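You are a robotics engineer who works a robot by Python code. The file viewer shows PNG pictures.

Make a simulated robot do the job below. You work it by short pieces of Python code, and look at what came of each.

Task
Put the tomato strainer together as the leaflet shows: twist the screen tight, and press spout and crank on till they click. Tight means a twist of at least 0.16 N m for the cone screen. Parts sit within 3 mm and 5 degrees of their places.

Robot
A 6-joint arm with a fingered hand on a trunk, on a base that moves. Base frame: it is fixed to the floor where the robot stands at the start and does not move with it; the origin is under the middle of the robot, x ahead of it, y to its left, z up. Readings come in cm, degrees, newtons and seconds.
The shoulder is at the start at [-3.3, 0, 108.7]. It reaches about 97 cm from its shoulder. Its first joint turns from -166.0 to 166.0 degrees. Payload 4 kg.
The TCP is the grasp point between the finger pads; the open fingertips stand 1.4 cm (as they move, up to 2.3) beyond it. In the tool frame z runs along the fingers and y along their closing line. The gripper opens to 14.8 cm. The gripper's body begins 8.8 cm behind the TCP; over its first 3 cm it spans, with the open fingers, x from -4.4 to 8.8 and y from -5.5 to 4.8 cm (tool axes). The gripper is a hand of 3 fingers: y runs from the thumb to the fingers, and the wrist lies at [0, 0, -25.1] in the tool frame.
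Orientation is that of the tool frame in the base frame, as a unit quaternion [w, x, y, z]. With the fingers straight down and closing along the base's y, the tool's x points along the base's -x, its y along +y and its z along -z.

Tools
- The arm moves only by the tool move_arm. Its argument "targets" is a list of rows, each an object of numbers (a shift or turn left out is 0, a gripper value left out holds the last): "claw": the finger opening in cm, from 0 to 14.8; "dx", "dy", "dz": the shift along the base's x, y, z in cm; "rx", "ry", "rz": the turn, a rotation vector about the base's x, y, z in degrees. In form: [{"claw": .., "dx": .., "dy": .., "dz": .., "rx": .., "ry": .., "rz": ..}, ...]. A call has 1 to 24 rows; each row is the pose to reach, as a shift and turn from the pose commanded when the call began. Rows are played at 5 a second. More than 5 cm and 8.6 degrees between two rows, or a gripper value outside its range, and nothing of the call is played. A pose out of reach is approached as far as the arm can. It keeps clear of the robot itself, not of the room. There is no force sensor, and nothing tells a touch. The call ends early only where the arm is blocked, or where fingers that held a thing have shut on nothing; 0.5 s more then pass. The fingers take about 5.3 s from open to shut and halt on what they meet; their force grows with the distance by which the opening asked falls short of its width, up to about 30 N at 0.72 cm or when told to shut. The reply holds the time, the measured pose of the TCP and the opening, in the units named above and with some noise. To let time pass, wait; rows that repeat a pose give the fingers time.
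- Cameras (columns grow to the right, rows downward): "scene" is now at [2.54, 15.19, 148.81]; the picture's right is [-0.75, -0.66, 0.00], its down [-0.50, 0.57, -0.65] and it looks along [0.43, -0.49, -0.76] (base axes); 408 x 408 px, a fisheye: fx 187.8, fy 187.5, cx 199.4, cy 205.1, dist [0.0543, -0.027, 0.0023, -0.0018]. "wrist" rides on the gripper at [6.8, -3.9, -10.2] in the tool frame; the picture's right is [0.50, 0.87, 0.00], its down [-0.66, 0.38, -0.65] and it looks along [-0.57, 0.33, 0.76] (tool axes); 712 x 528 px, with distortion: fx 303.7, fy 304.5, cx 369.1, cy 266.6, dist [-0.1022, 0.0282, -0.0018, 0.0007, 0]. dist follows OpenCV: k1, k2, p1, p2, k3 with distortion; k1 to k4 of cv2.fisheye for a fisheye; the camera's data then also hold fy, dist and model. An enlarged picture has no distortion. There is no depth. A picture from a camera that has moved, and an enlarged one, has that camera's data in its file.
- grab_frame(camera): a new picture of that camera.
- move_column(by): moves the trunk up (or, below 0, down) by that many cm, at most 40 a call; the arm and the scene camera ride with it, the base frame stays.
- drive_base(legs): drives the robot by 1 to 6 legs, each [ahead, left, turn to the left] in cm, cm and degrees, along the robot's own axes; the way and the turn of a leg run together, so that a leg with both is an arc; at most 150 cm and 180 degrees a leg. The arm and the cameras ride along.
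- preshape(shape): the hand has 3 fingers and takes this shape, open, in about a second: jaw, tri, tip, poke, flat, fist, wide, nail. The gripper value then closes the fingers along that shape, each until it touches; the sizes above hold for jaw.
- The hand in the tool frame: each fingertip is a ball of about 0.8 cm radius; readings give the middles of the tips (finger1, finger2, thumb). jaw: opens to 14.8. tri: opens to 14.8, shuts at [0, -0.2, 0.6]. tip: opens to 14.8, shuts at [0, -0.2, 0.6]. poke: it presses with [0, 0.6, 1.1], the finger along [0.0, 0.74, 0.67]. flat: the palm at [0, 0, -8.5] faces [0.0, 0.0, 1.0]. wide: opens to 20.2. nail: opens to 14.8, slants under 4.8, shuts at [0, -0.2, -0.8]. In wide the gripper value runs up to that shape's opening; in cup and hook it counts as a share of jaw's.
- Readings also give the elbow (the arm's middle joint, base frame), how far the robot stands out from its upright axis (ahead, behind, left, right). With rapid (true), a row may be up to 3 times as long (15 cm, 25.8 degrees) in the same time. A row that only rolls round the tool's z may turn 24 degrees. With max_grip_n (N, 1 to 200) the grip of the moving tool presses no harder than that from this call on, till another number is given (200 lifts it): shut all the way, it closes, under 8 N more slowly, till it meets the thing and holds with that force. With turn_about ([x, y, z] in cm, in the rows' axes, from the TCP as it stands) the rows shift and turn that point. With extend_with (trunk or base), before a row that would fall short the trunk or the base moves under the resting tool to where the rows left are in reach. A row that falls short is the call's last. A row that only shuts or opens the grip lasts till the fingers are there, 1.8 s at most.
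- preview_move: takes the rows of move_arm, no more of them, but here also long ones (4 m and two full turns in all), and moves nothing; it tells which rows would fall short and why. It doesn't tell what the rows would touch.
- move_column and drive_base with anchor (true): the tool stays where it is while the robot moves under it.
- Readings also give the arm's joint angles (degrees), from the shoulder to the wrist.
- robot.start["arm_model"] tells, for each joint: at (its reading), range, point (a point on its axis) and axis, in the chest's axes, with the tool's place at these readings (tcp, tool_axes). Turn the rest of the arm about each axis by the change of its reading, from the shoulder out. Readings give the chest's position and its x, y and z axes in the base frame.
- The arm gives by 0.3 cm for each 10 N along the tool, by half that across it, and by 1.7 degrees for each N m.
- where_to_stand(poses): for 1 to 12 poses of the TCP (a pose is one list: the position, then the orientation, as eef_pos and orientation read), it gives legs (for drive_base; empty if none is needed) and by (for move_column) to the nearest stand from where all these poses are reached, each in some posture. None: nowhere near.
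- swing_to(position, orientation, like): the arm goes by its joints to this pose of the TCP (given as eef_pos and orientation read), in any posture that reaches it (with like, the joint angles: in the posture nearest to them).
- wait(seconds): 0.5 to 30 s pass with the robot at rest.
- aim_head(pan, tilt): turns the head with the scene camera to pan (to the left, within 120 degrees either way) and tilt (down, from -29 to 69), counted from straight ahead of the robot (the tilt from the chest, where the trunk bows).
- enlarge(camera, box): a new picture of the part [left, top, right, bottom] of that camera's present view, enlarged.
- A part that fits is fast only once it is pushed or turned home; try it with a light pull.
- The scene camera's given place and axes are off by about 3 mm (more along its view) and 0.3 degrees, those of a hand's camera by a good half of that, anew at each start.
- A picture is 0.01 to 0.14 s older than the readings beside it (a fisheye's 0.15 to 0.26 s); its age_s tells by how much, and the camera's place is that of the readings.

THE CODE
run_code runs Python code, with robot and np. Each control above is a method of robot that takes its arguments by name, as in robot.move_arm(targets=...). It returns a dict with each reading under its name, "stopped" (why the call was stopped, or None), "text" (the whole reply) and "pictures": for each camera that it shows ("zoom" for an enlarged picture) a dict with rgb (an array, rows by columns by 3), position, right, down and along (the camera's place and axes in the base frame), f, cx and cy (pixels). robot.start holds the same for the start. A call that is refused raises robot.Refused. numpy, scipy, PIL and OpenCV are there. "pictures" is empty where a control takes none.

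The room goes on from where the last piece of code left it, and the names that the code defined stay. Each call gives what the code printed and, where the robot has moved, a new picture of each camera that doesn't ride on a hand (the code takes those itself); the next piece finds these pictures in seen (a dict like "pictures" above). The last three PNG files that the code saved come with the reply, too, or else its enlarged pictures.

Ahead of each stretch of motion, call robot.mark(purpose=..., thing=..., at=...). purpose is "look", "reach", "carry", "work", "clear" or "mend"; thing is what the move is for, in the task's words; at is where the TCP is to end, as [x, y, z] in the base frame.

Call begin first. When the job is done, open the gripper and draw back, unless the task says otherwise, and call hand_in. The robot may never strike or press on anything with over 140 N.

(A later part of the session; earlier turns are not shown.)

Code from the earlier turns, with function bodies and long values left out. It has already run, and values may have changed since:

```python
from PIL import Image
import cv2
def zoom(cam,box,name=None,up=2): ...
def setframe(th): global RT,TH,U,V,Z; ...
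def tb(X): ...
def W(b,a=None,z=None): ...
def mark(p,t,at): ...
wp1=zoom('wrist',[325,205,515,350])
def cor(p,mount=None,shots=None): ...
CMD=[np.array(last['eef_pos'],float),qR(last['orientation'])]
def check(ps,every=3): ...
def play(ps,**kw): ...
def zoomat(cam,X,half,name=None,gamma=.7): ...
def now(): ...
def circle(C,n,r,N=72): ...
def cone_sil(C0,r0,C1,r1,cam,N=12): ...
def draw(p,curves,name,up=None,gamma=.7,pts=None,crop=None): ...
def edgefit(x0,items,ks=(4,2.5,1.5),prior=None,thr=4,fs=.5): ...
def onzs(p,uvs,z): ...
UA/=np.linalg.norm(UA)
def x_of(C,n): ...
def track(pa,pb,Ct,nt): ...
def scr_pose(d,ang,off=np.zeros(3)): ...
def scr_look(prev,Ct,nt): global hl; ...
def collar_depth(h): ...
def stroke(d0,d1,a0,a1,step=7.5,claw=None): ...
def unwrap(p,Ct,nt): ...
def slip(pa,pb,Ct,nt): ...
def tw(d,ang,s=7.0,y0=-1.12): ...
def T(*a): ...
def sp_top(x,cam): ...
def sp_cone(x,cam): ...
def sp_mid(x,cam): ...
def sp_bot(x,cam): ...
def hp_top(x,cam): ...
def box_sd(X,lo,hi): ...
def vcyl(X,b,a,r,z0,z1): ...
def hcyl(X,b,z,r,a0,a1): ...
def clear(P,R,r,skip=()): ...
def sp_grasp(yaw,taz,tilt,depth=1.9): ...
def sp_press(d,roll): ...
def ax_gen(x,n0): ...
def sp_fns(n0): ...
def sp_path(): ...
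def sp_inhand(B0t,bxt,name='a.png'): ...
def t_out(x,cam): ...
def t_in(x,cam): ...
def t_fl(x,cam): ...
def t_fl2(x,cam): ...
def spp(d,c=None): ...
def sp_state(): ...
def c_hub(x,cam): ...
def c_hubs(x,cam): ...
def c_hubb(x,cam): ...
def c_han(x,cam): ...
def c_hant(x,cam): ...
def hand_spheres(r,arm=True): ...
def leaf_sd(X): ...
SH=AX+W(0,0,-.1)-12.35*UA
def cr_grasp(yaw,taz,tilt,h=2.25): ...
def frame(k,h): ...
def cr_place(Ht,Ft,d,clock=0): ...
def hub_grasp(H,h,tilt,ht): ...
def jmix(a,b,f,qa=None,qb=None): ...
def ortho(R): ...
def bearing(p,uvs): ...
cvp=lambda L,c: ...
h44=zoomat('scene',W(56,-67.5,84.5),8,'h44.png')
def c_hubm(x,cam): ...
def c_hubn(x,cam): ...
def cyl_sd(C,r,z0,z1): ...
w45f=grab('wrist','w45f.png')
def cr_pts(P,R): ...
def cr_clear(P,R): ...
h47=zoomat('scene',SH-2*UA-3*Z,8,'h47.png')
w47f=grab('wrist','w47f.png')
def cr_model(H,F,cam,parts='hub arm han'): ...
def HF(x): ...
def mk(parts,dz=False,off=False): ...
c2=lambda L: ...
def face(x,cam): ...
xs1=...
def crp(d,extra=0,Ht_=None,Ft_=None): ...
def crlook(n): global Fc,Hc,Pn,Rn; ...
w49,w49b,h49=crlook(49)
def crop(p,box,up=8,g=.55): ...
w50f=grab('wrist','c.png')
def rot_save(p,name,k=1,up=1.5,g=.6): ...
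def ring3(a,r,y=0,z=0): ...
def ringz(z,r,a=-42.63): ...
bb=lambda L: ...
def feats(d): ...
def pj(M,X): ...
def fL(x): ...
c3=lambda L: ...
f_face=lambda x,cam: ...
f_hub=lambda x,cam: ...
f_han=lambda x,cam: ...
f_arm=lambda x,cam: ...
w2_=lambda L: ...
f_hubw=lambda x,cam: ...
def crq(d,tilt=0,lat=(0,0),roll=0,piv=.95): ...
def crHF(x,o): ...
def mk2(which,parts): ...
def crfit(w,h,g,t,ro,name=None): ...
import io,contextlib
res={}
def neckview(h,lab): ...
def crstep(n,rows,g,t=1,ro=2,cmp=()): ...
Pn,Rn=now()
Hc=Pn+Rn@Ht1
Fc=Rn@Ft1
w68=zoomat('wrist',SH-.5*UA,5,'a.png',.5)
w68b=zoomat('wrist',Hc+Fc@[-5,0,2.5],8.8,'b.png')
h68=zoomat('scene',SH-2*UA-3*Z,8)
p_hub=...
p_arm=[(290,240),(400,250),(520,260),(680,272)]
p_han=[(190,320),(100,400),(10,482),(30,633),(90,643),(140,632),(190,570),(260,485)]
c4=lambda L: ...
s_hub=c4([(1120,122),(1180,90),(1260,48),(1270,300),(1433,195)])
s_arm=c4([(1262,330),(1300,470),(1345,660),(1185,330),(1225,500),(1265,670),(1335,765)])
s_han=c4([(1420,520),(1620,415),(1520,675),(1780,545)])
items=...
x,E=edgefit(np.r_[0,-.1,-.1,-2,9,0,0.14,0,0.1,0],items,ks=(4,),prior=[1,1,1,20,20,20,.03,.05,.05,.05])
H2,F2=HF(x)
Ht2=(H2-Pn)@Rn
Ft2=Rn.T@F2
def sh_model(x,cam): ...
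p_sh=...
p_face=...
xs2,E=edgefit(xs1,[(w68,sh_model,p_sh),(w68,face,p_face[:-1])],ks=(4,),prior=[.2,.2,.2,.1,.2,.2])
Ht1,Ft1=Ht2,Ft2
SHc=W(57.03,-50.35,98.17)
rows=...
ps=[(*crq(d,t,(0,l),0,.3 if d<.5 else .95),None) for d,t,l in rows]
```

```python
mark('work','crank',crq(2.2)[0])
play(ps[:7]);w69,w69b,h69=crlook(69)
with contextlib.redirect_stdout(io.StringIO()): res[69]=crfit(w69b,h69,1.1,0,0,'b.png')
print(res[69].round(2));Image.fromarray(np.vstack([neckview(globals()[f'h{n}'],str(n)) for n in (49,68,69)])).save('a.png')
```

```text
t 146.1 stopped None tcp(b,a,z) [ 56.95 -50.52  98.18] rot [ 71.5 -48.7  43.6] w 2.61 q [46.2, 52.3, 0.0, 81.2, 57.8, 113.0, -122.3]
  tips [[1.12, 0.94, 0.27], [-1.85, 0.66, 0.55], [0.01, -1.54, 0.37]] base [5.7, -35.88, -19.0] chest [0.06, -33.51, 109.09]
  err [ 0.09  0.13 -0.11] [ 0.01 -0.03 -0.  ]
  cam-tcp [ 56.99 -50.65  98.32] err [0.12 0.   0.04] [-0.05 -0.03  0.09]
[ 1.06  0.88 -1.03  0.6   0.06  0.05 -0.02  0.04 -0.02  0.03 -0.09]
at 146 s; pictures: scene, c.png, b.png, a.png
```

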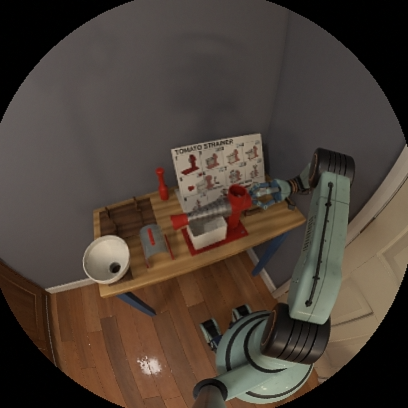

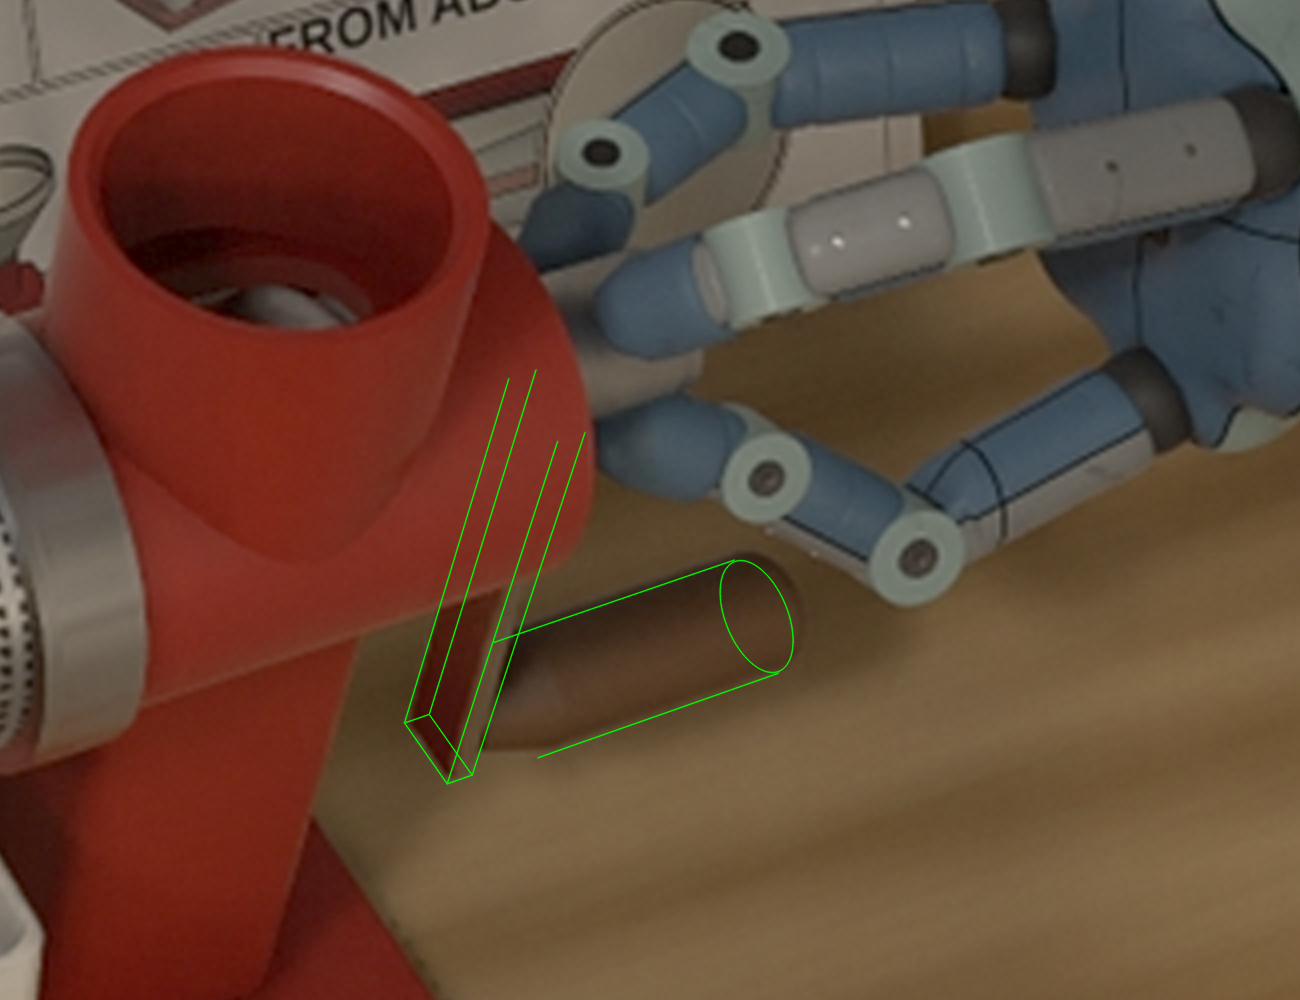

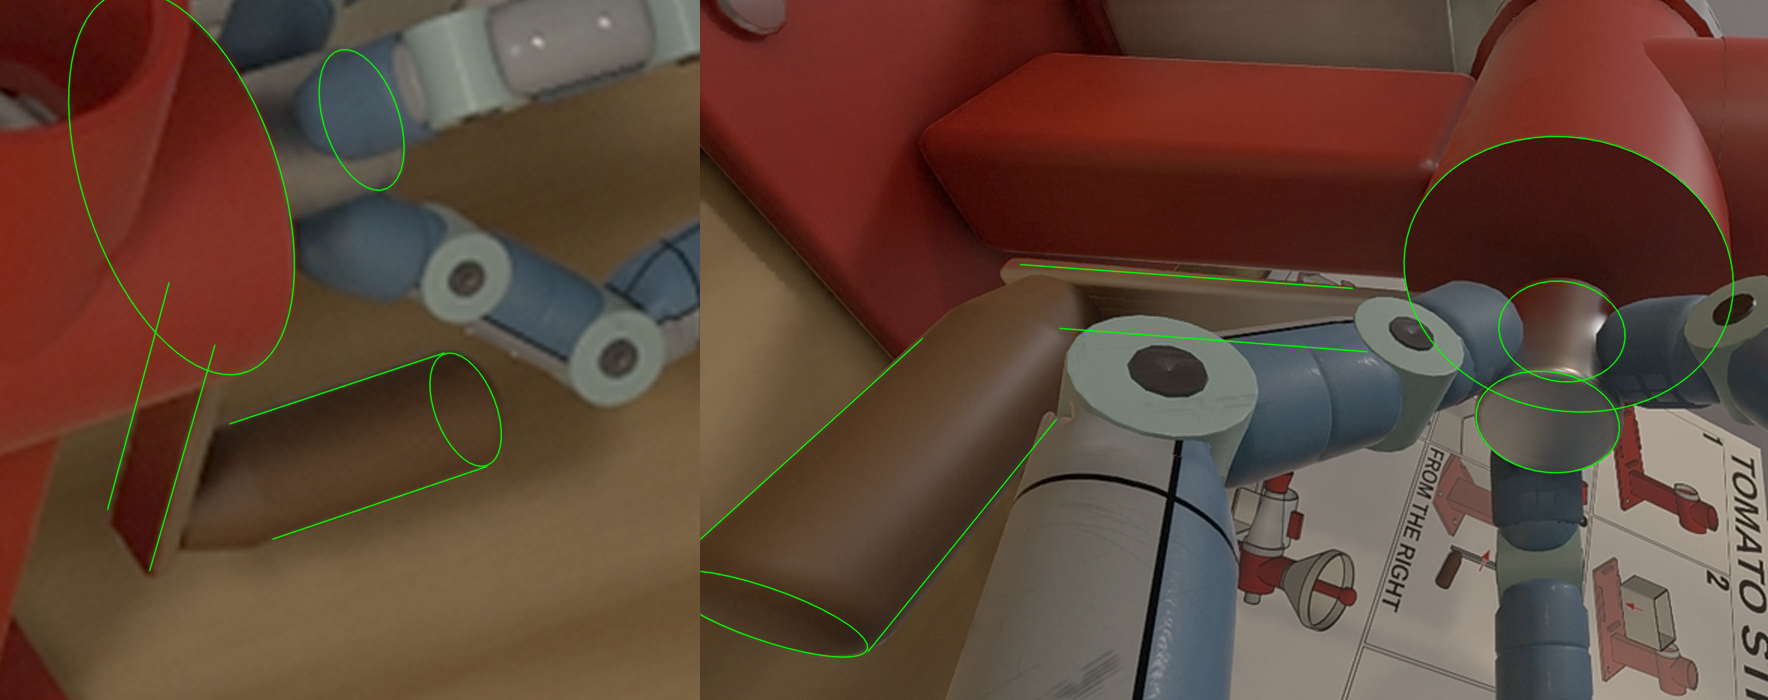

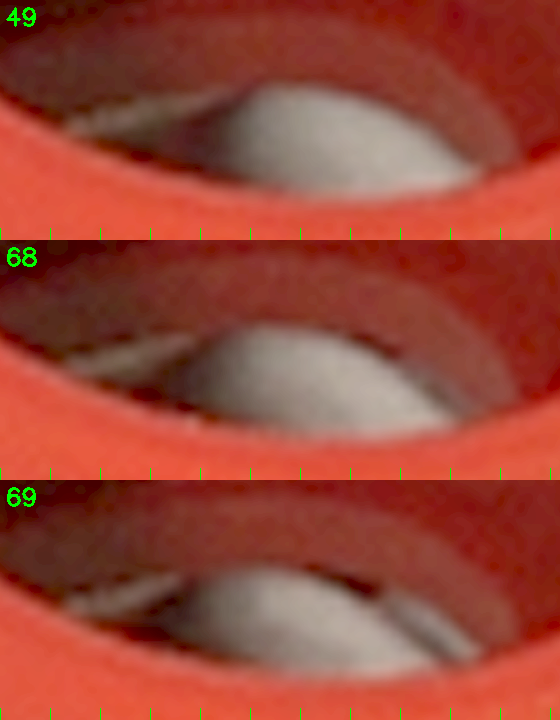

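```python
crstep(70,[(1.65,-.5,(0,-.45),0),(1.75,-1,(0,-.9),0),(1.9,-1,(0,-1.3),0),(2.15,-1,(0,-1.3),0),(2.4,-1,(0,-1.3),0)],.9,0,0,cmp=(68,69))
```

```text
t 147.6 stopped None tcp(b,a,z) [ 56.71 -50.15  97.53] rot [ 72.7 -49.8  43.4] w 2.6 q [45.9, 53.6, 0.0, 81.5, 58.4, 113.3, -123.5]
  tips [[1.37, 1.43, 0.25], [-1.95, 0.77, 0.52], [0.0, -1.19, 0.22]] base [5.7, -35.88, -19.0] chest [-0.14, -33.51, 109.21]
  err [-0.16 -0.32  0.56] [ 0.57 -0.47  0.04]
  cam-tcp [ 56.9  -50.26  97.59] err [ 0.03 -0.44  0.61] [ 0.56 -0.52 -0.01]
[ 0.74  2.79 -1.39  0.54  0.03 -0.17 -0.05  0.04  0.12  0.03 -0.11]
at 148 s; pictures: scene, c.png, b.png, a.png
```

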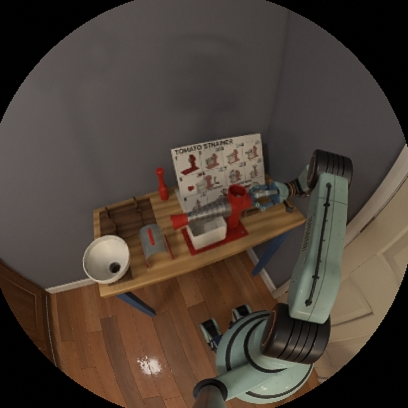

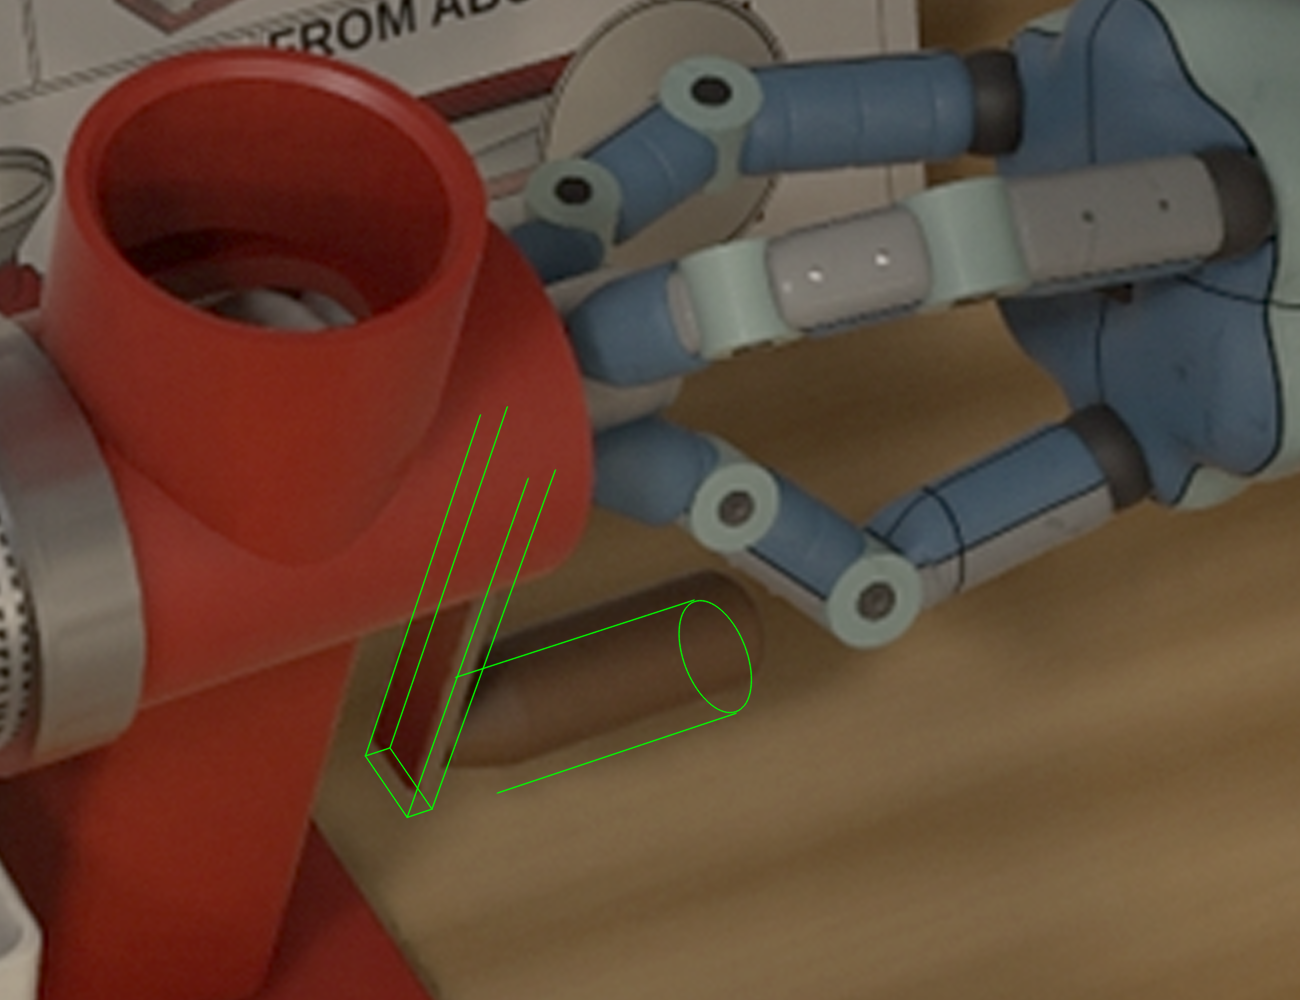

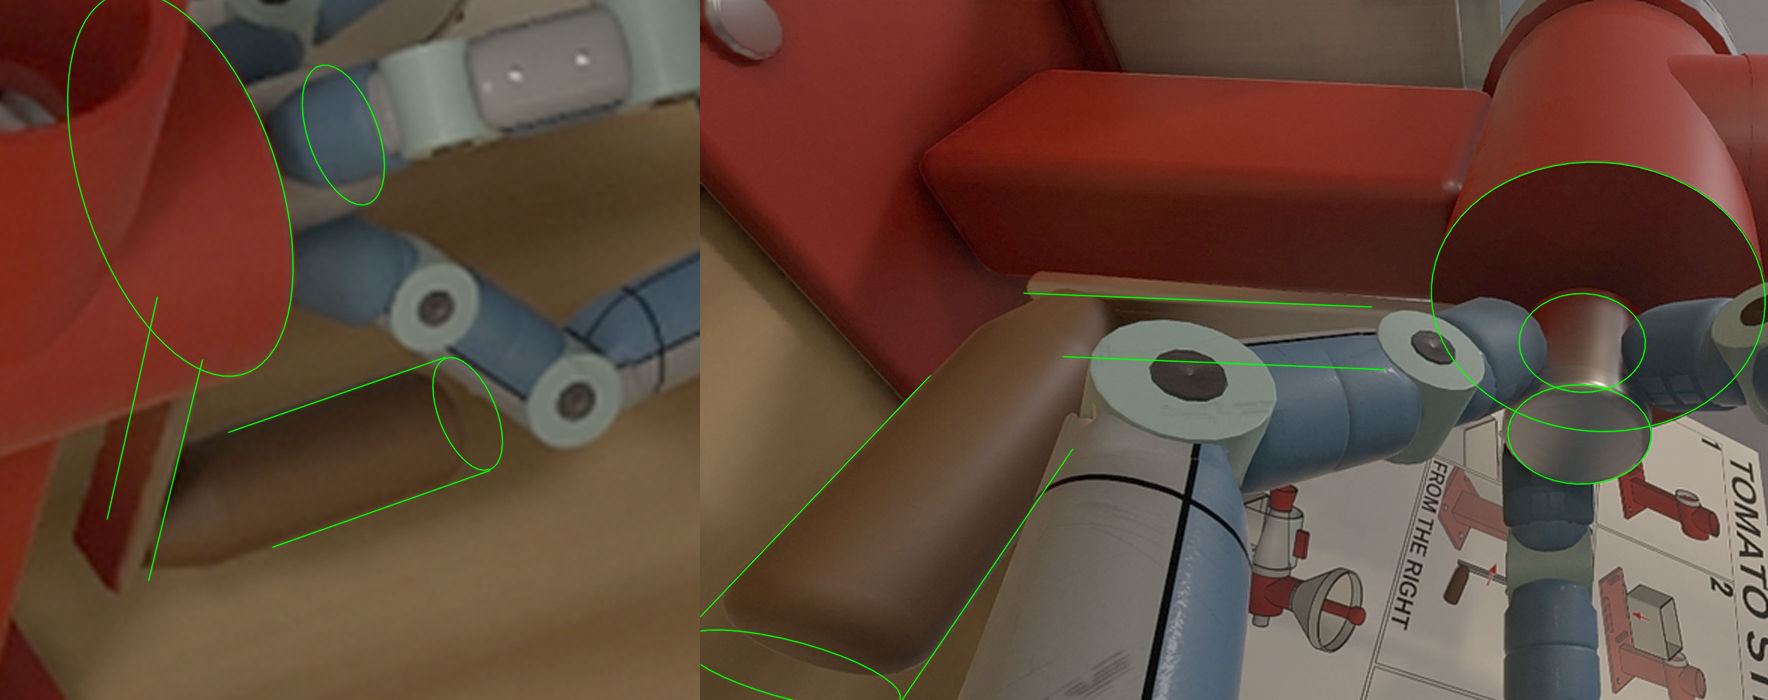

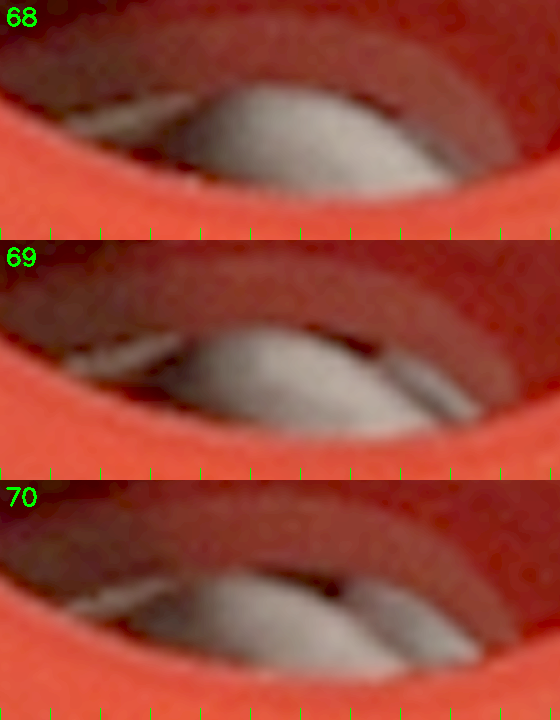

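```python
def hubview(h,lab):
    g=lambda p:cv2.GaussianBlur(p['rgb'][105:215,25:150,0].astype(np.float32),(0,0),1)
    M=np.eye(2,3,dtype=np.float32);_,M=cv2.findTransformECC(g(h49),g(h),M,cv2.MOTION_TRANSLATION)
    up=10;A=np.array([[1/up,0,160+M[0,2]],[0,1/up,184+M[1,2]]])
    im=cv2.warpAffine(h['rgb'],A,(560,240),flags=cv2.INTER_CUBIC|cv2.WARP_INVERSE_MAP);im=np.clip(255*(im/150.)**.7,0,255).astype(np.uint8)
    for u in range(0,560,50): cv2.line(im,(u,228),(u,240),(0,255,0))
    return im
def cmpv(ns): Image.fromarray(np.vstack([np.hstack([f(globals()[f'h{n}'],str(n)) for f in (neckview,hubview)]) for n in ns])).save('a.png')
crstep(71,[(2.58,-1,(0,-1.35),0),(2.75,-1,(0,-1.4),0)],.5,-1,1.5)
cmpv((50,62,69,70,71))
```

```text
t 148.4 stopped None tcp(b,a,z) [ 56.82 -49.94  97.54] rot [ 72.7 -49.8  43.4] w 2.58 q [45.7, 53.4, 0.0, 82.0, 58.5, 113.0, -123.7]
  tips [[1.37, 1.43, 0.25], [-1.87, 0.72, 0.43], [0.04, -1.17, 0.2]] base [5.69, -35.88, -19.0] chest [-0.16, -33.5, 109.21]
  err [-0.05 -0.46  0.67] [ 0.57 -0.47  0.04]
  cam-tcp [ 56.82 -49.94  97.53] err [-0.05 -0.46  0.66] [ 0.65 -0.46  0.03]
[ 0.39 -0.45 -0.03  0.57  0.02 -0.12 -0.06  0.04  0.01 -0.05 -0.12]
at 149 s; pictures: scene, c.png, b.png, a.png
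```

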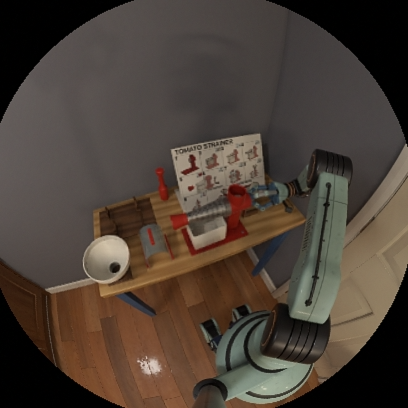

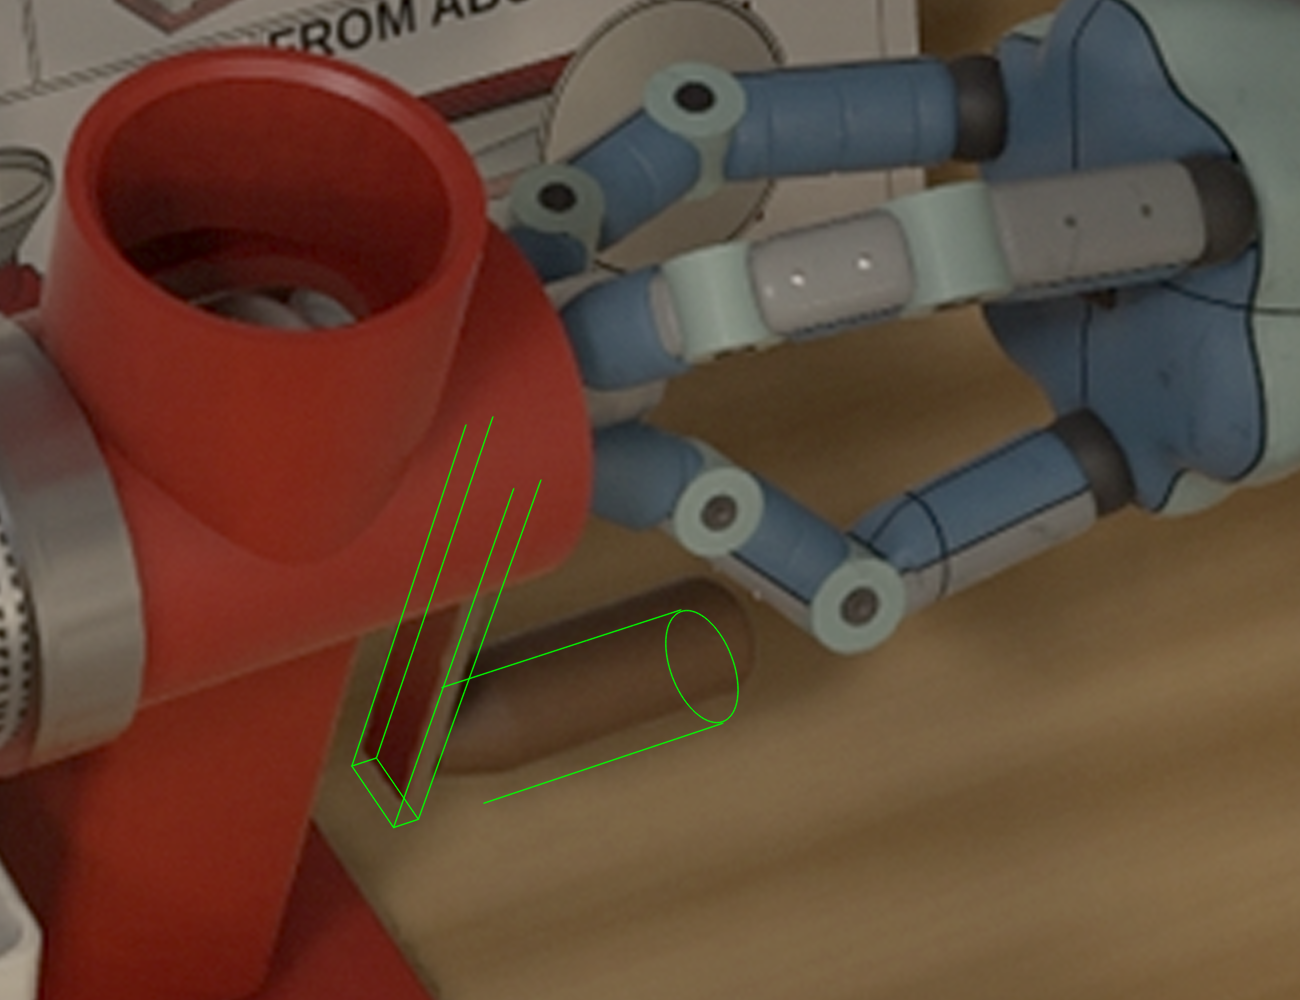

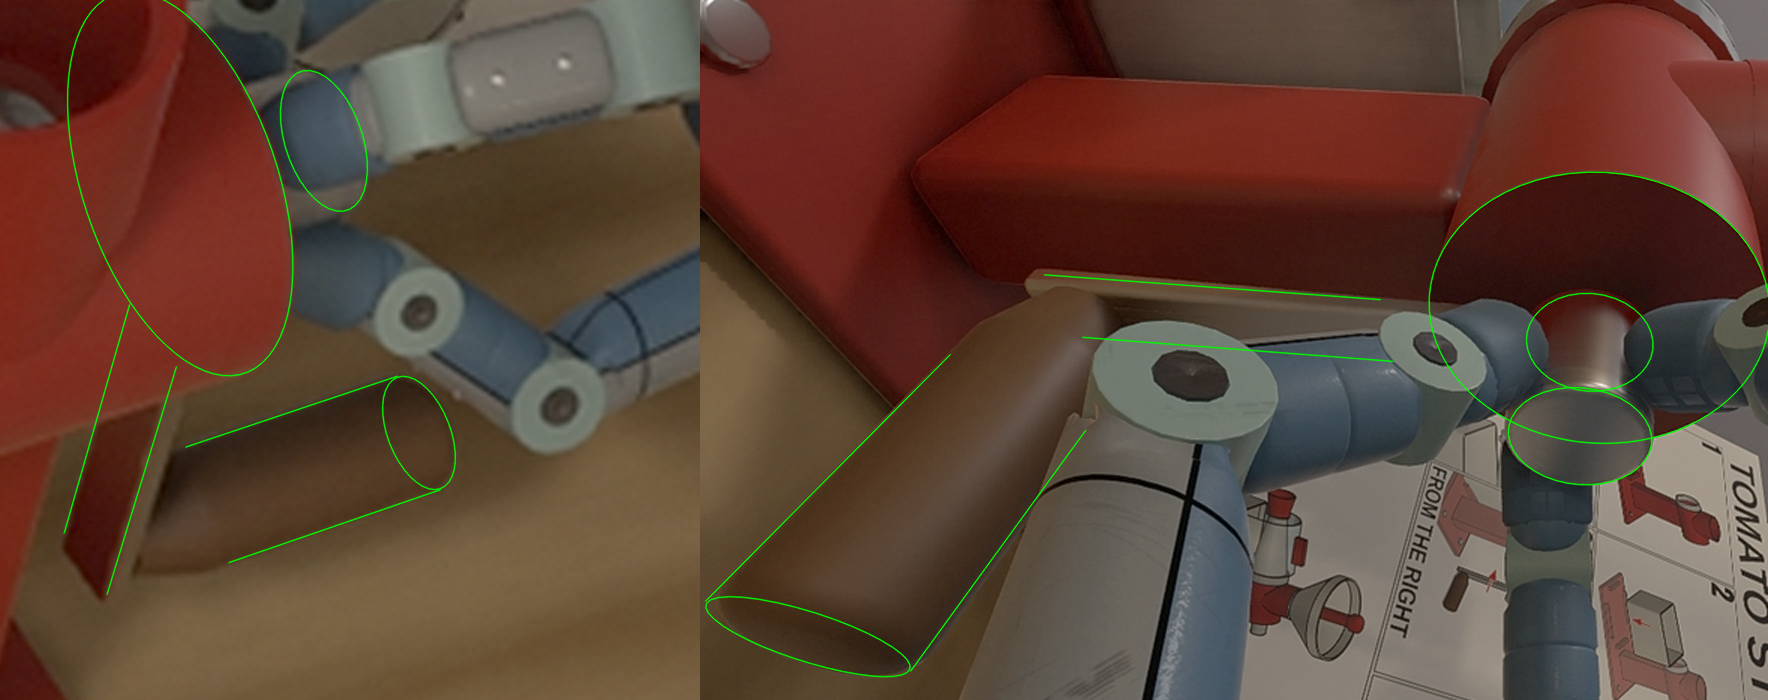

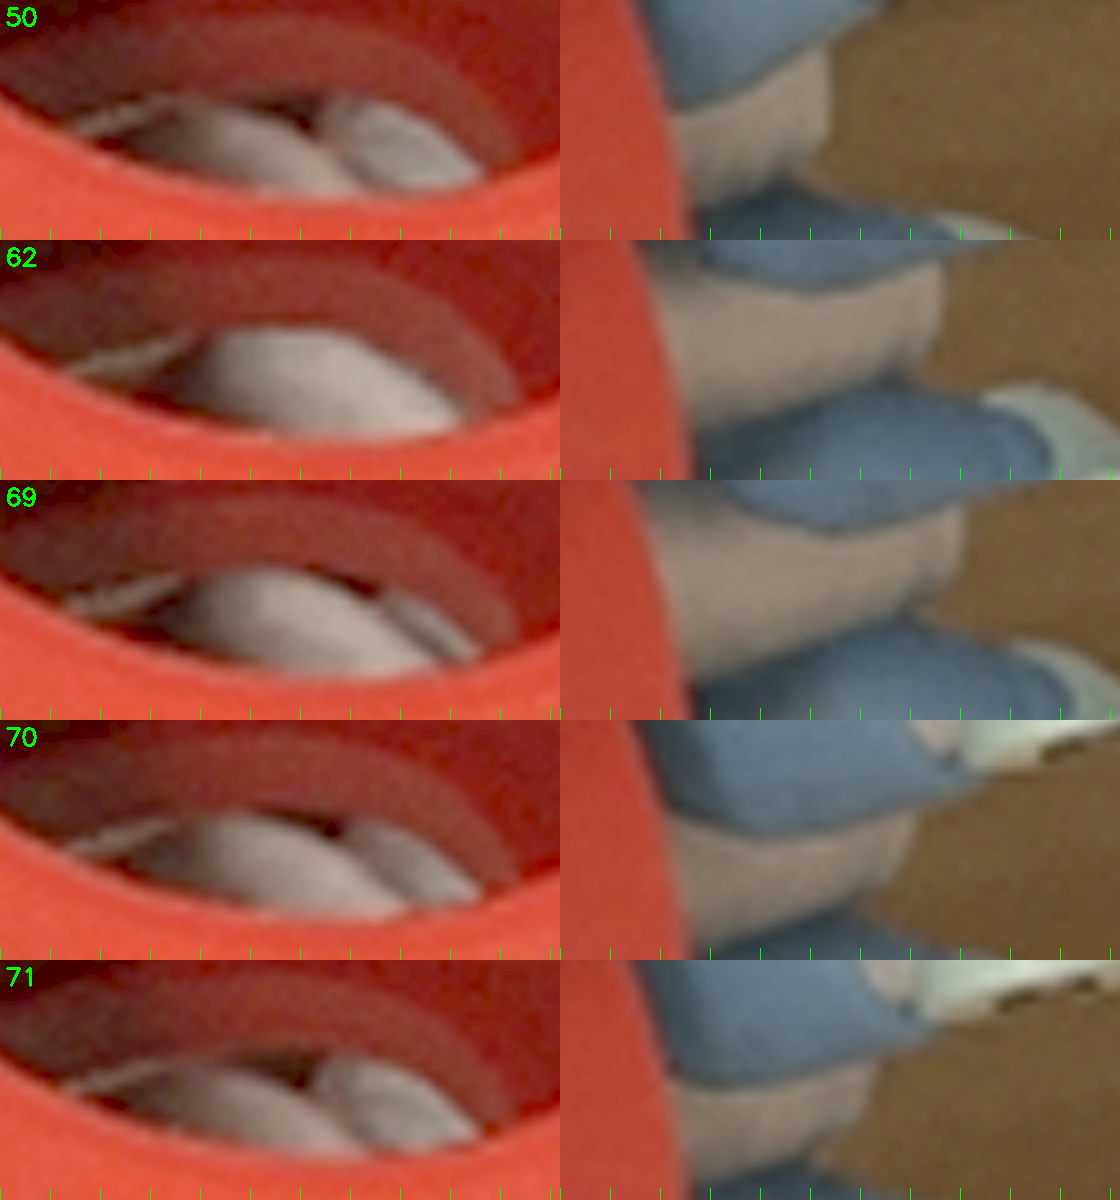

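```python
crstep(72,[(2.45,-1,(0,-.9),0),(2.3,0,(0,-.35),0),(2.2,0,(0,-.08),0),(1.95,0,(0,-.05),0),(1.72,0,(0,-.05),0)],.85,0,0)
cmpv((62,68,69,71,72))
```

```text
t 150.0 stopped None tcp(b,a,z) [ 56.92 -50.43  98.05] rot [ 71.4 -48.6  43.9] w 2.67 q [46.1, 52.3, 0.0, 81.3, 57.7, 112.8, -122.6]
  tips [[1.07, 1.13, 0.28], [-2.04, 0.49, 0.45], [-0.07, -1.42, 0.38]] base [5.7, -35.88, -19.0] chest [-0.0, -33.62, 109.14]
  err [ 0.06  0.07 -0.19] [-0.16 -0.13  0.31]
  cam-tcp [ 56.87 -50.51  98.31] err [ 0.   -0.    0.07] [-0.19 -0.1   0.25]
[ 0.89  2.31  0.79  2.22  0.15  0.09 -0.03  0.03 -0.05  0.   -0.  ]
at 150 s; pictures: scene, c.png, b.png, a.png
```

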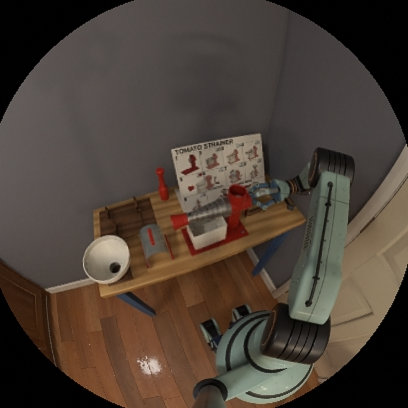

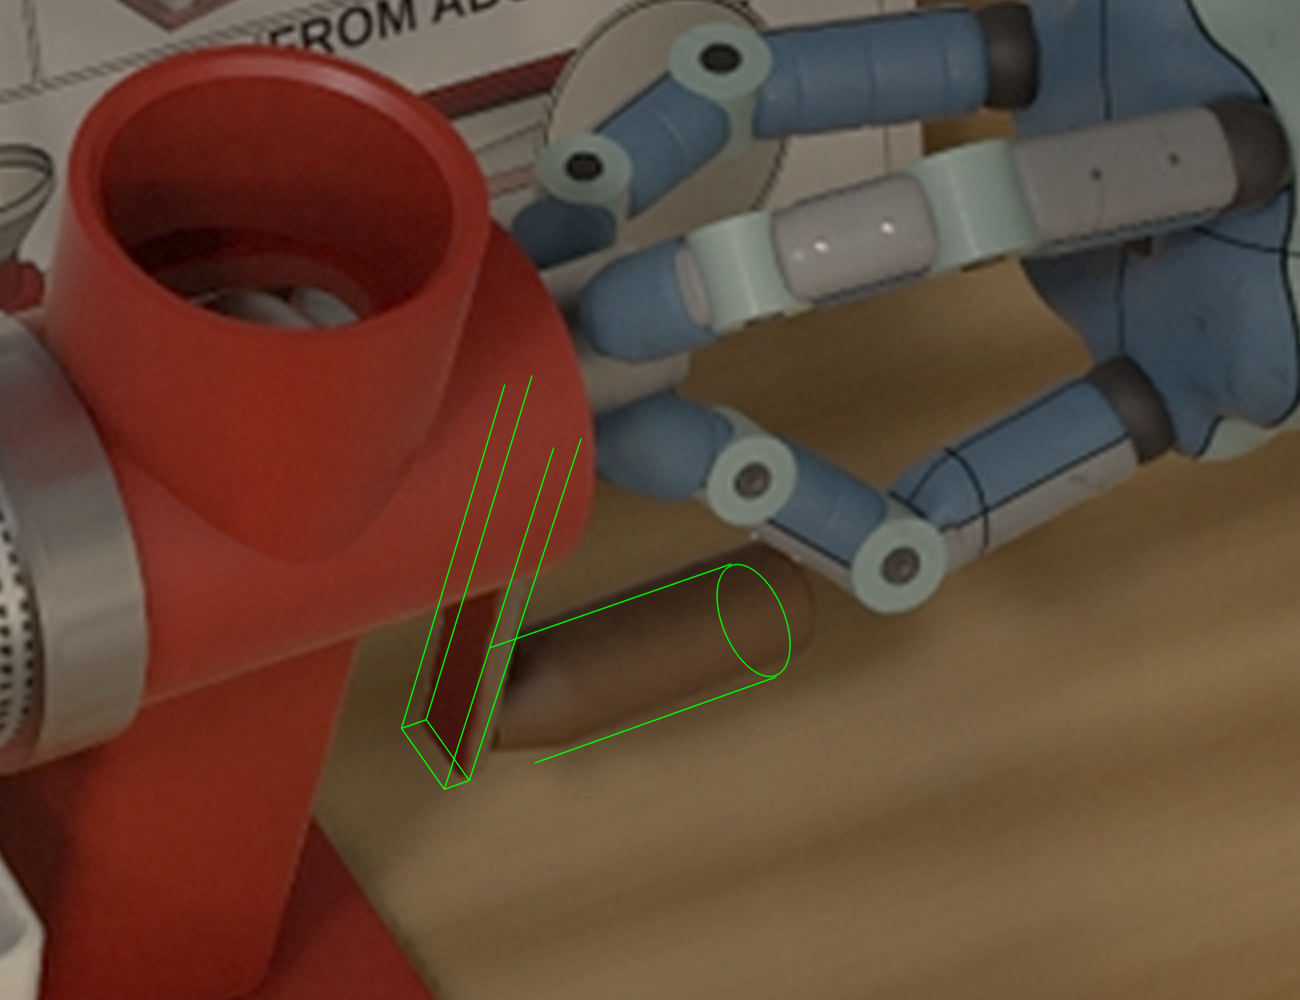

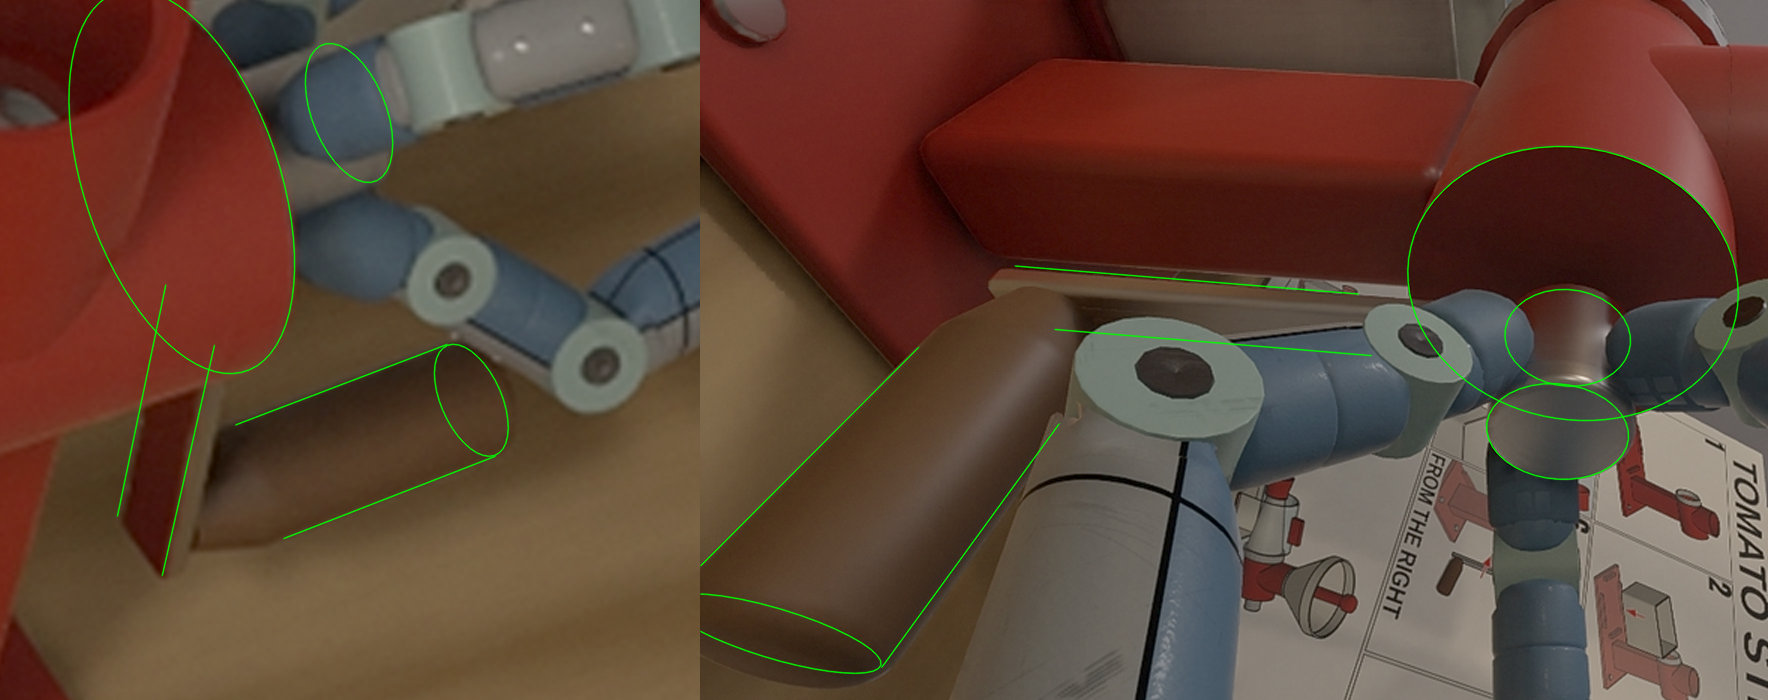

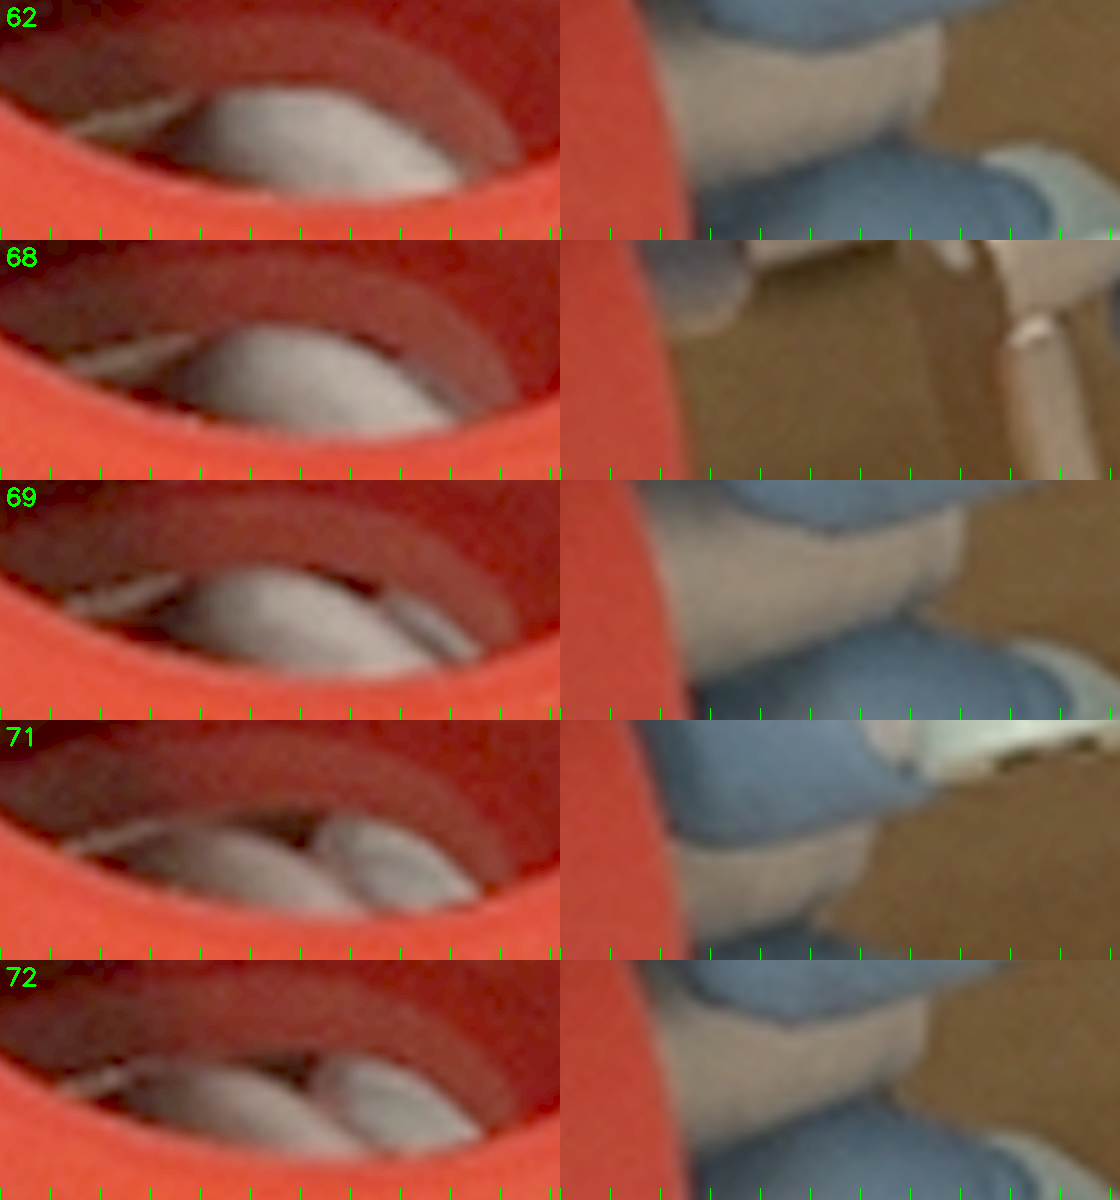

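```python
print(onzs(h47,[(395,970),(228,868)],83.05))
print('plate',onzs(wp1,[(463*.75,47*.75),(240*.75,377*.75),(1160*.75,408*.75),(890*.75,660*.75),(470*.75,246*.75),(605*.75,305*.75)],83.05))
print(onzs(w50f,[(27,192),(222,272)],83.05),onzs(w47f,[(246,98),(362,181)],83.05))
# top view of the leaflet
zt_=zoom('scene',[222,160,290,228]);draw(zt_,[],'a.png',up=3.5)
draw(w45f,[],'b.png',up=4,crop=(1700,850,2848,1750));
draw(h44,[],'c.png',up=10,crop=(0,400,1300,1500));
```

```text
[[ 50.76 -48.4   83.05]
 [ 55.83 -45.59  83.05]]
plate [[ 50.61 -48.53  83.05]
 [ 63.59 -48.44  83.05]
 [ 50.92 -23.4   83.05]
 [ 63.77 -23.46  83.05]
 [ 56.07 -44.95  83.05]
 [ 55.94 -40.38  83.05]]
[[ 50.73 -48.88  83.05]
 [ 55.85 -45.15  83.05]] [[ 50.88 -48.8   83.05]
 [ 56.08 -45.24  83.05]]
at 150 s; pictures: a.png, b.png, c.png
```

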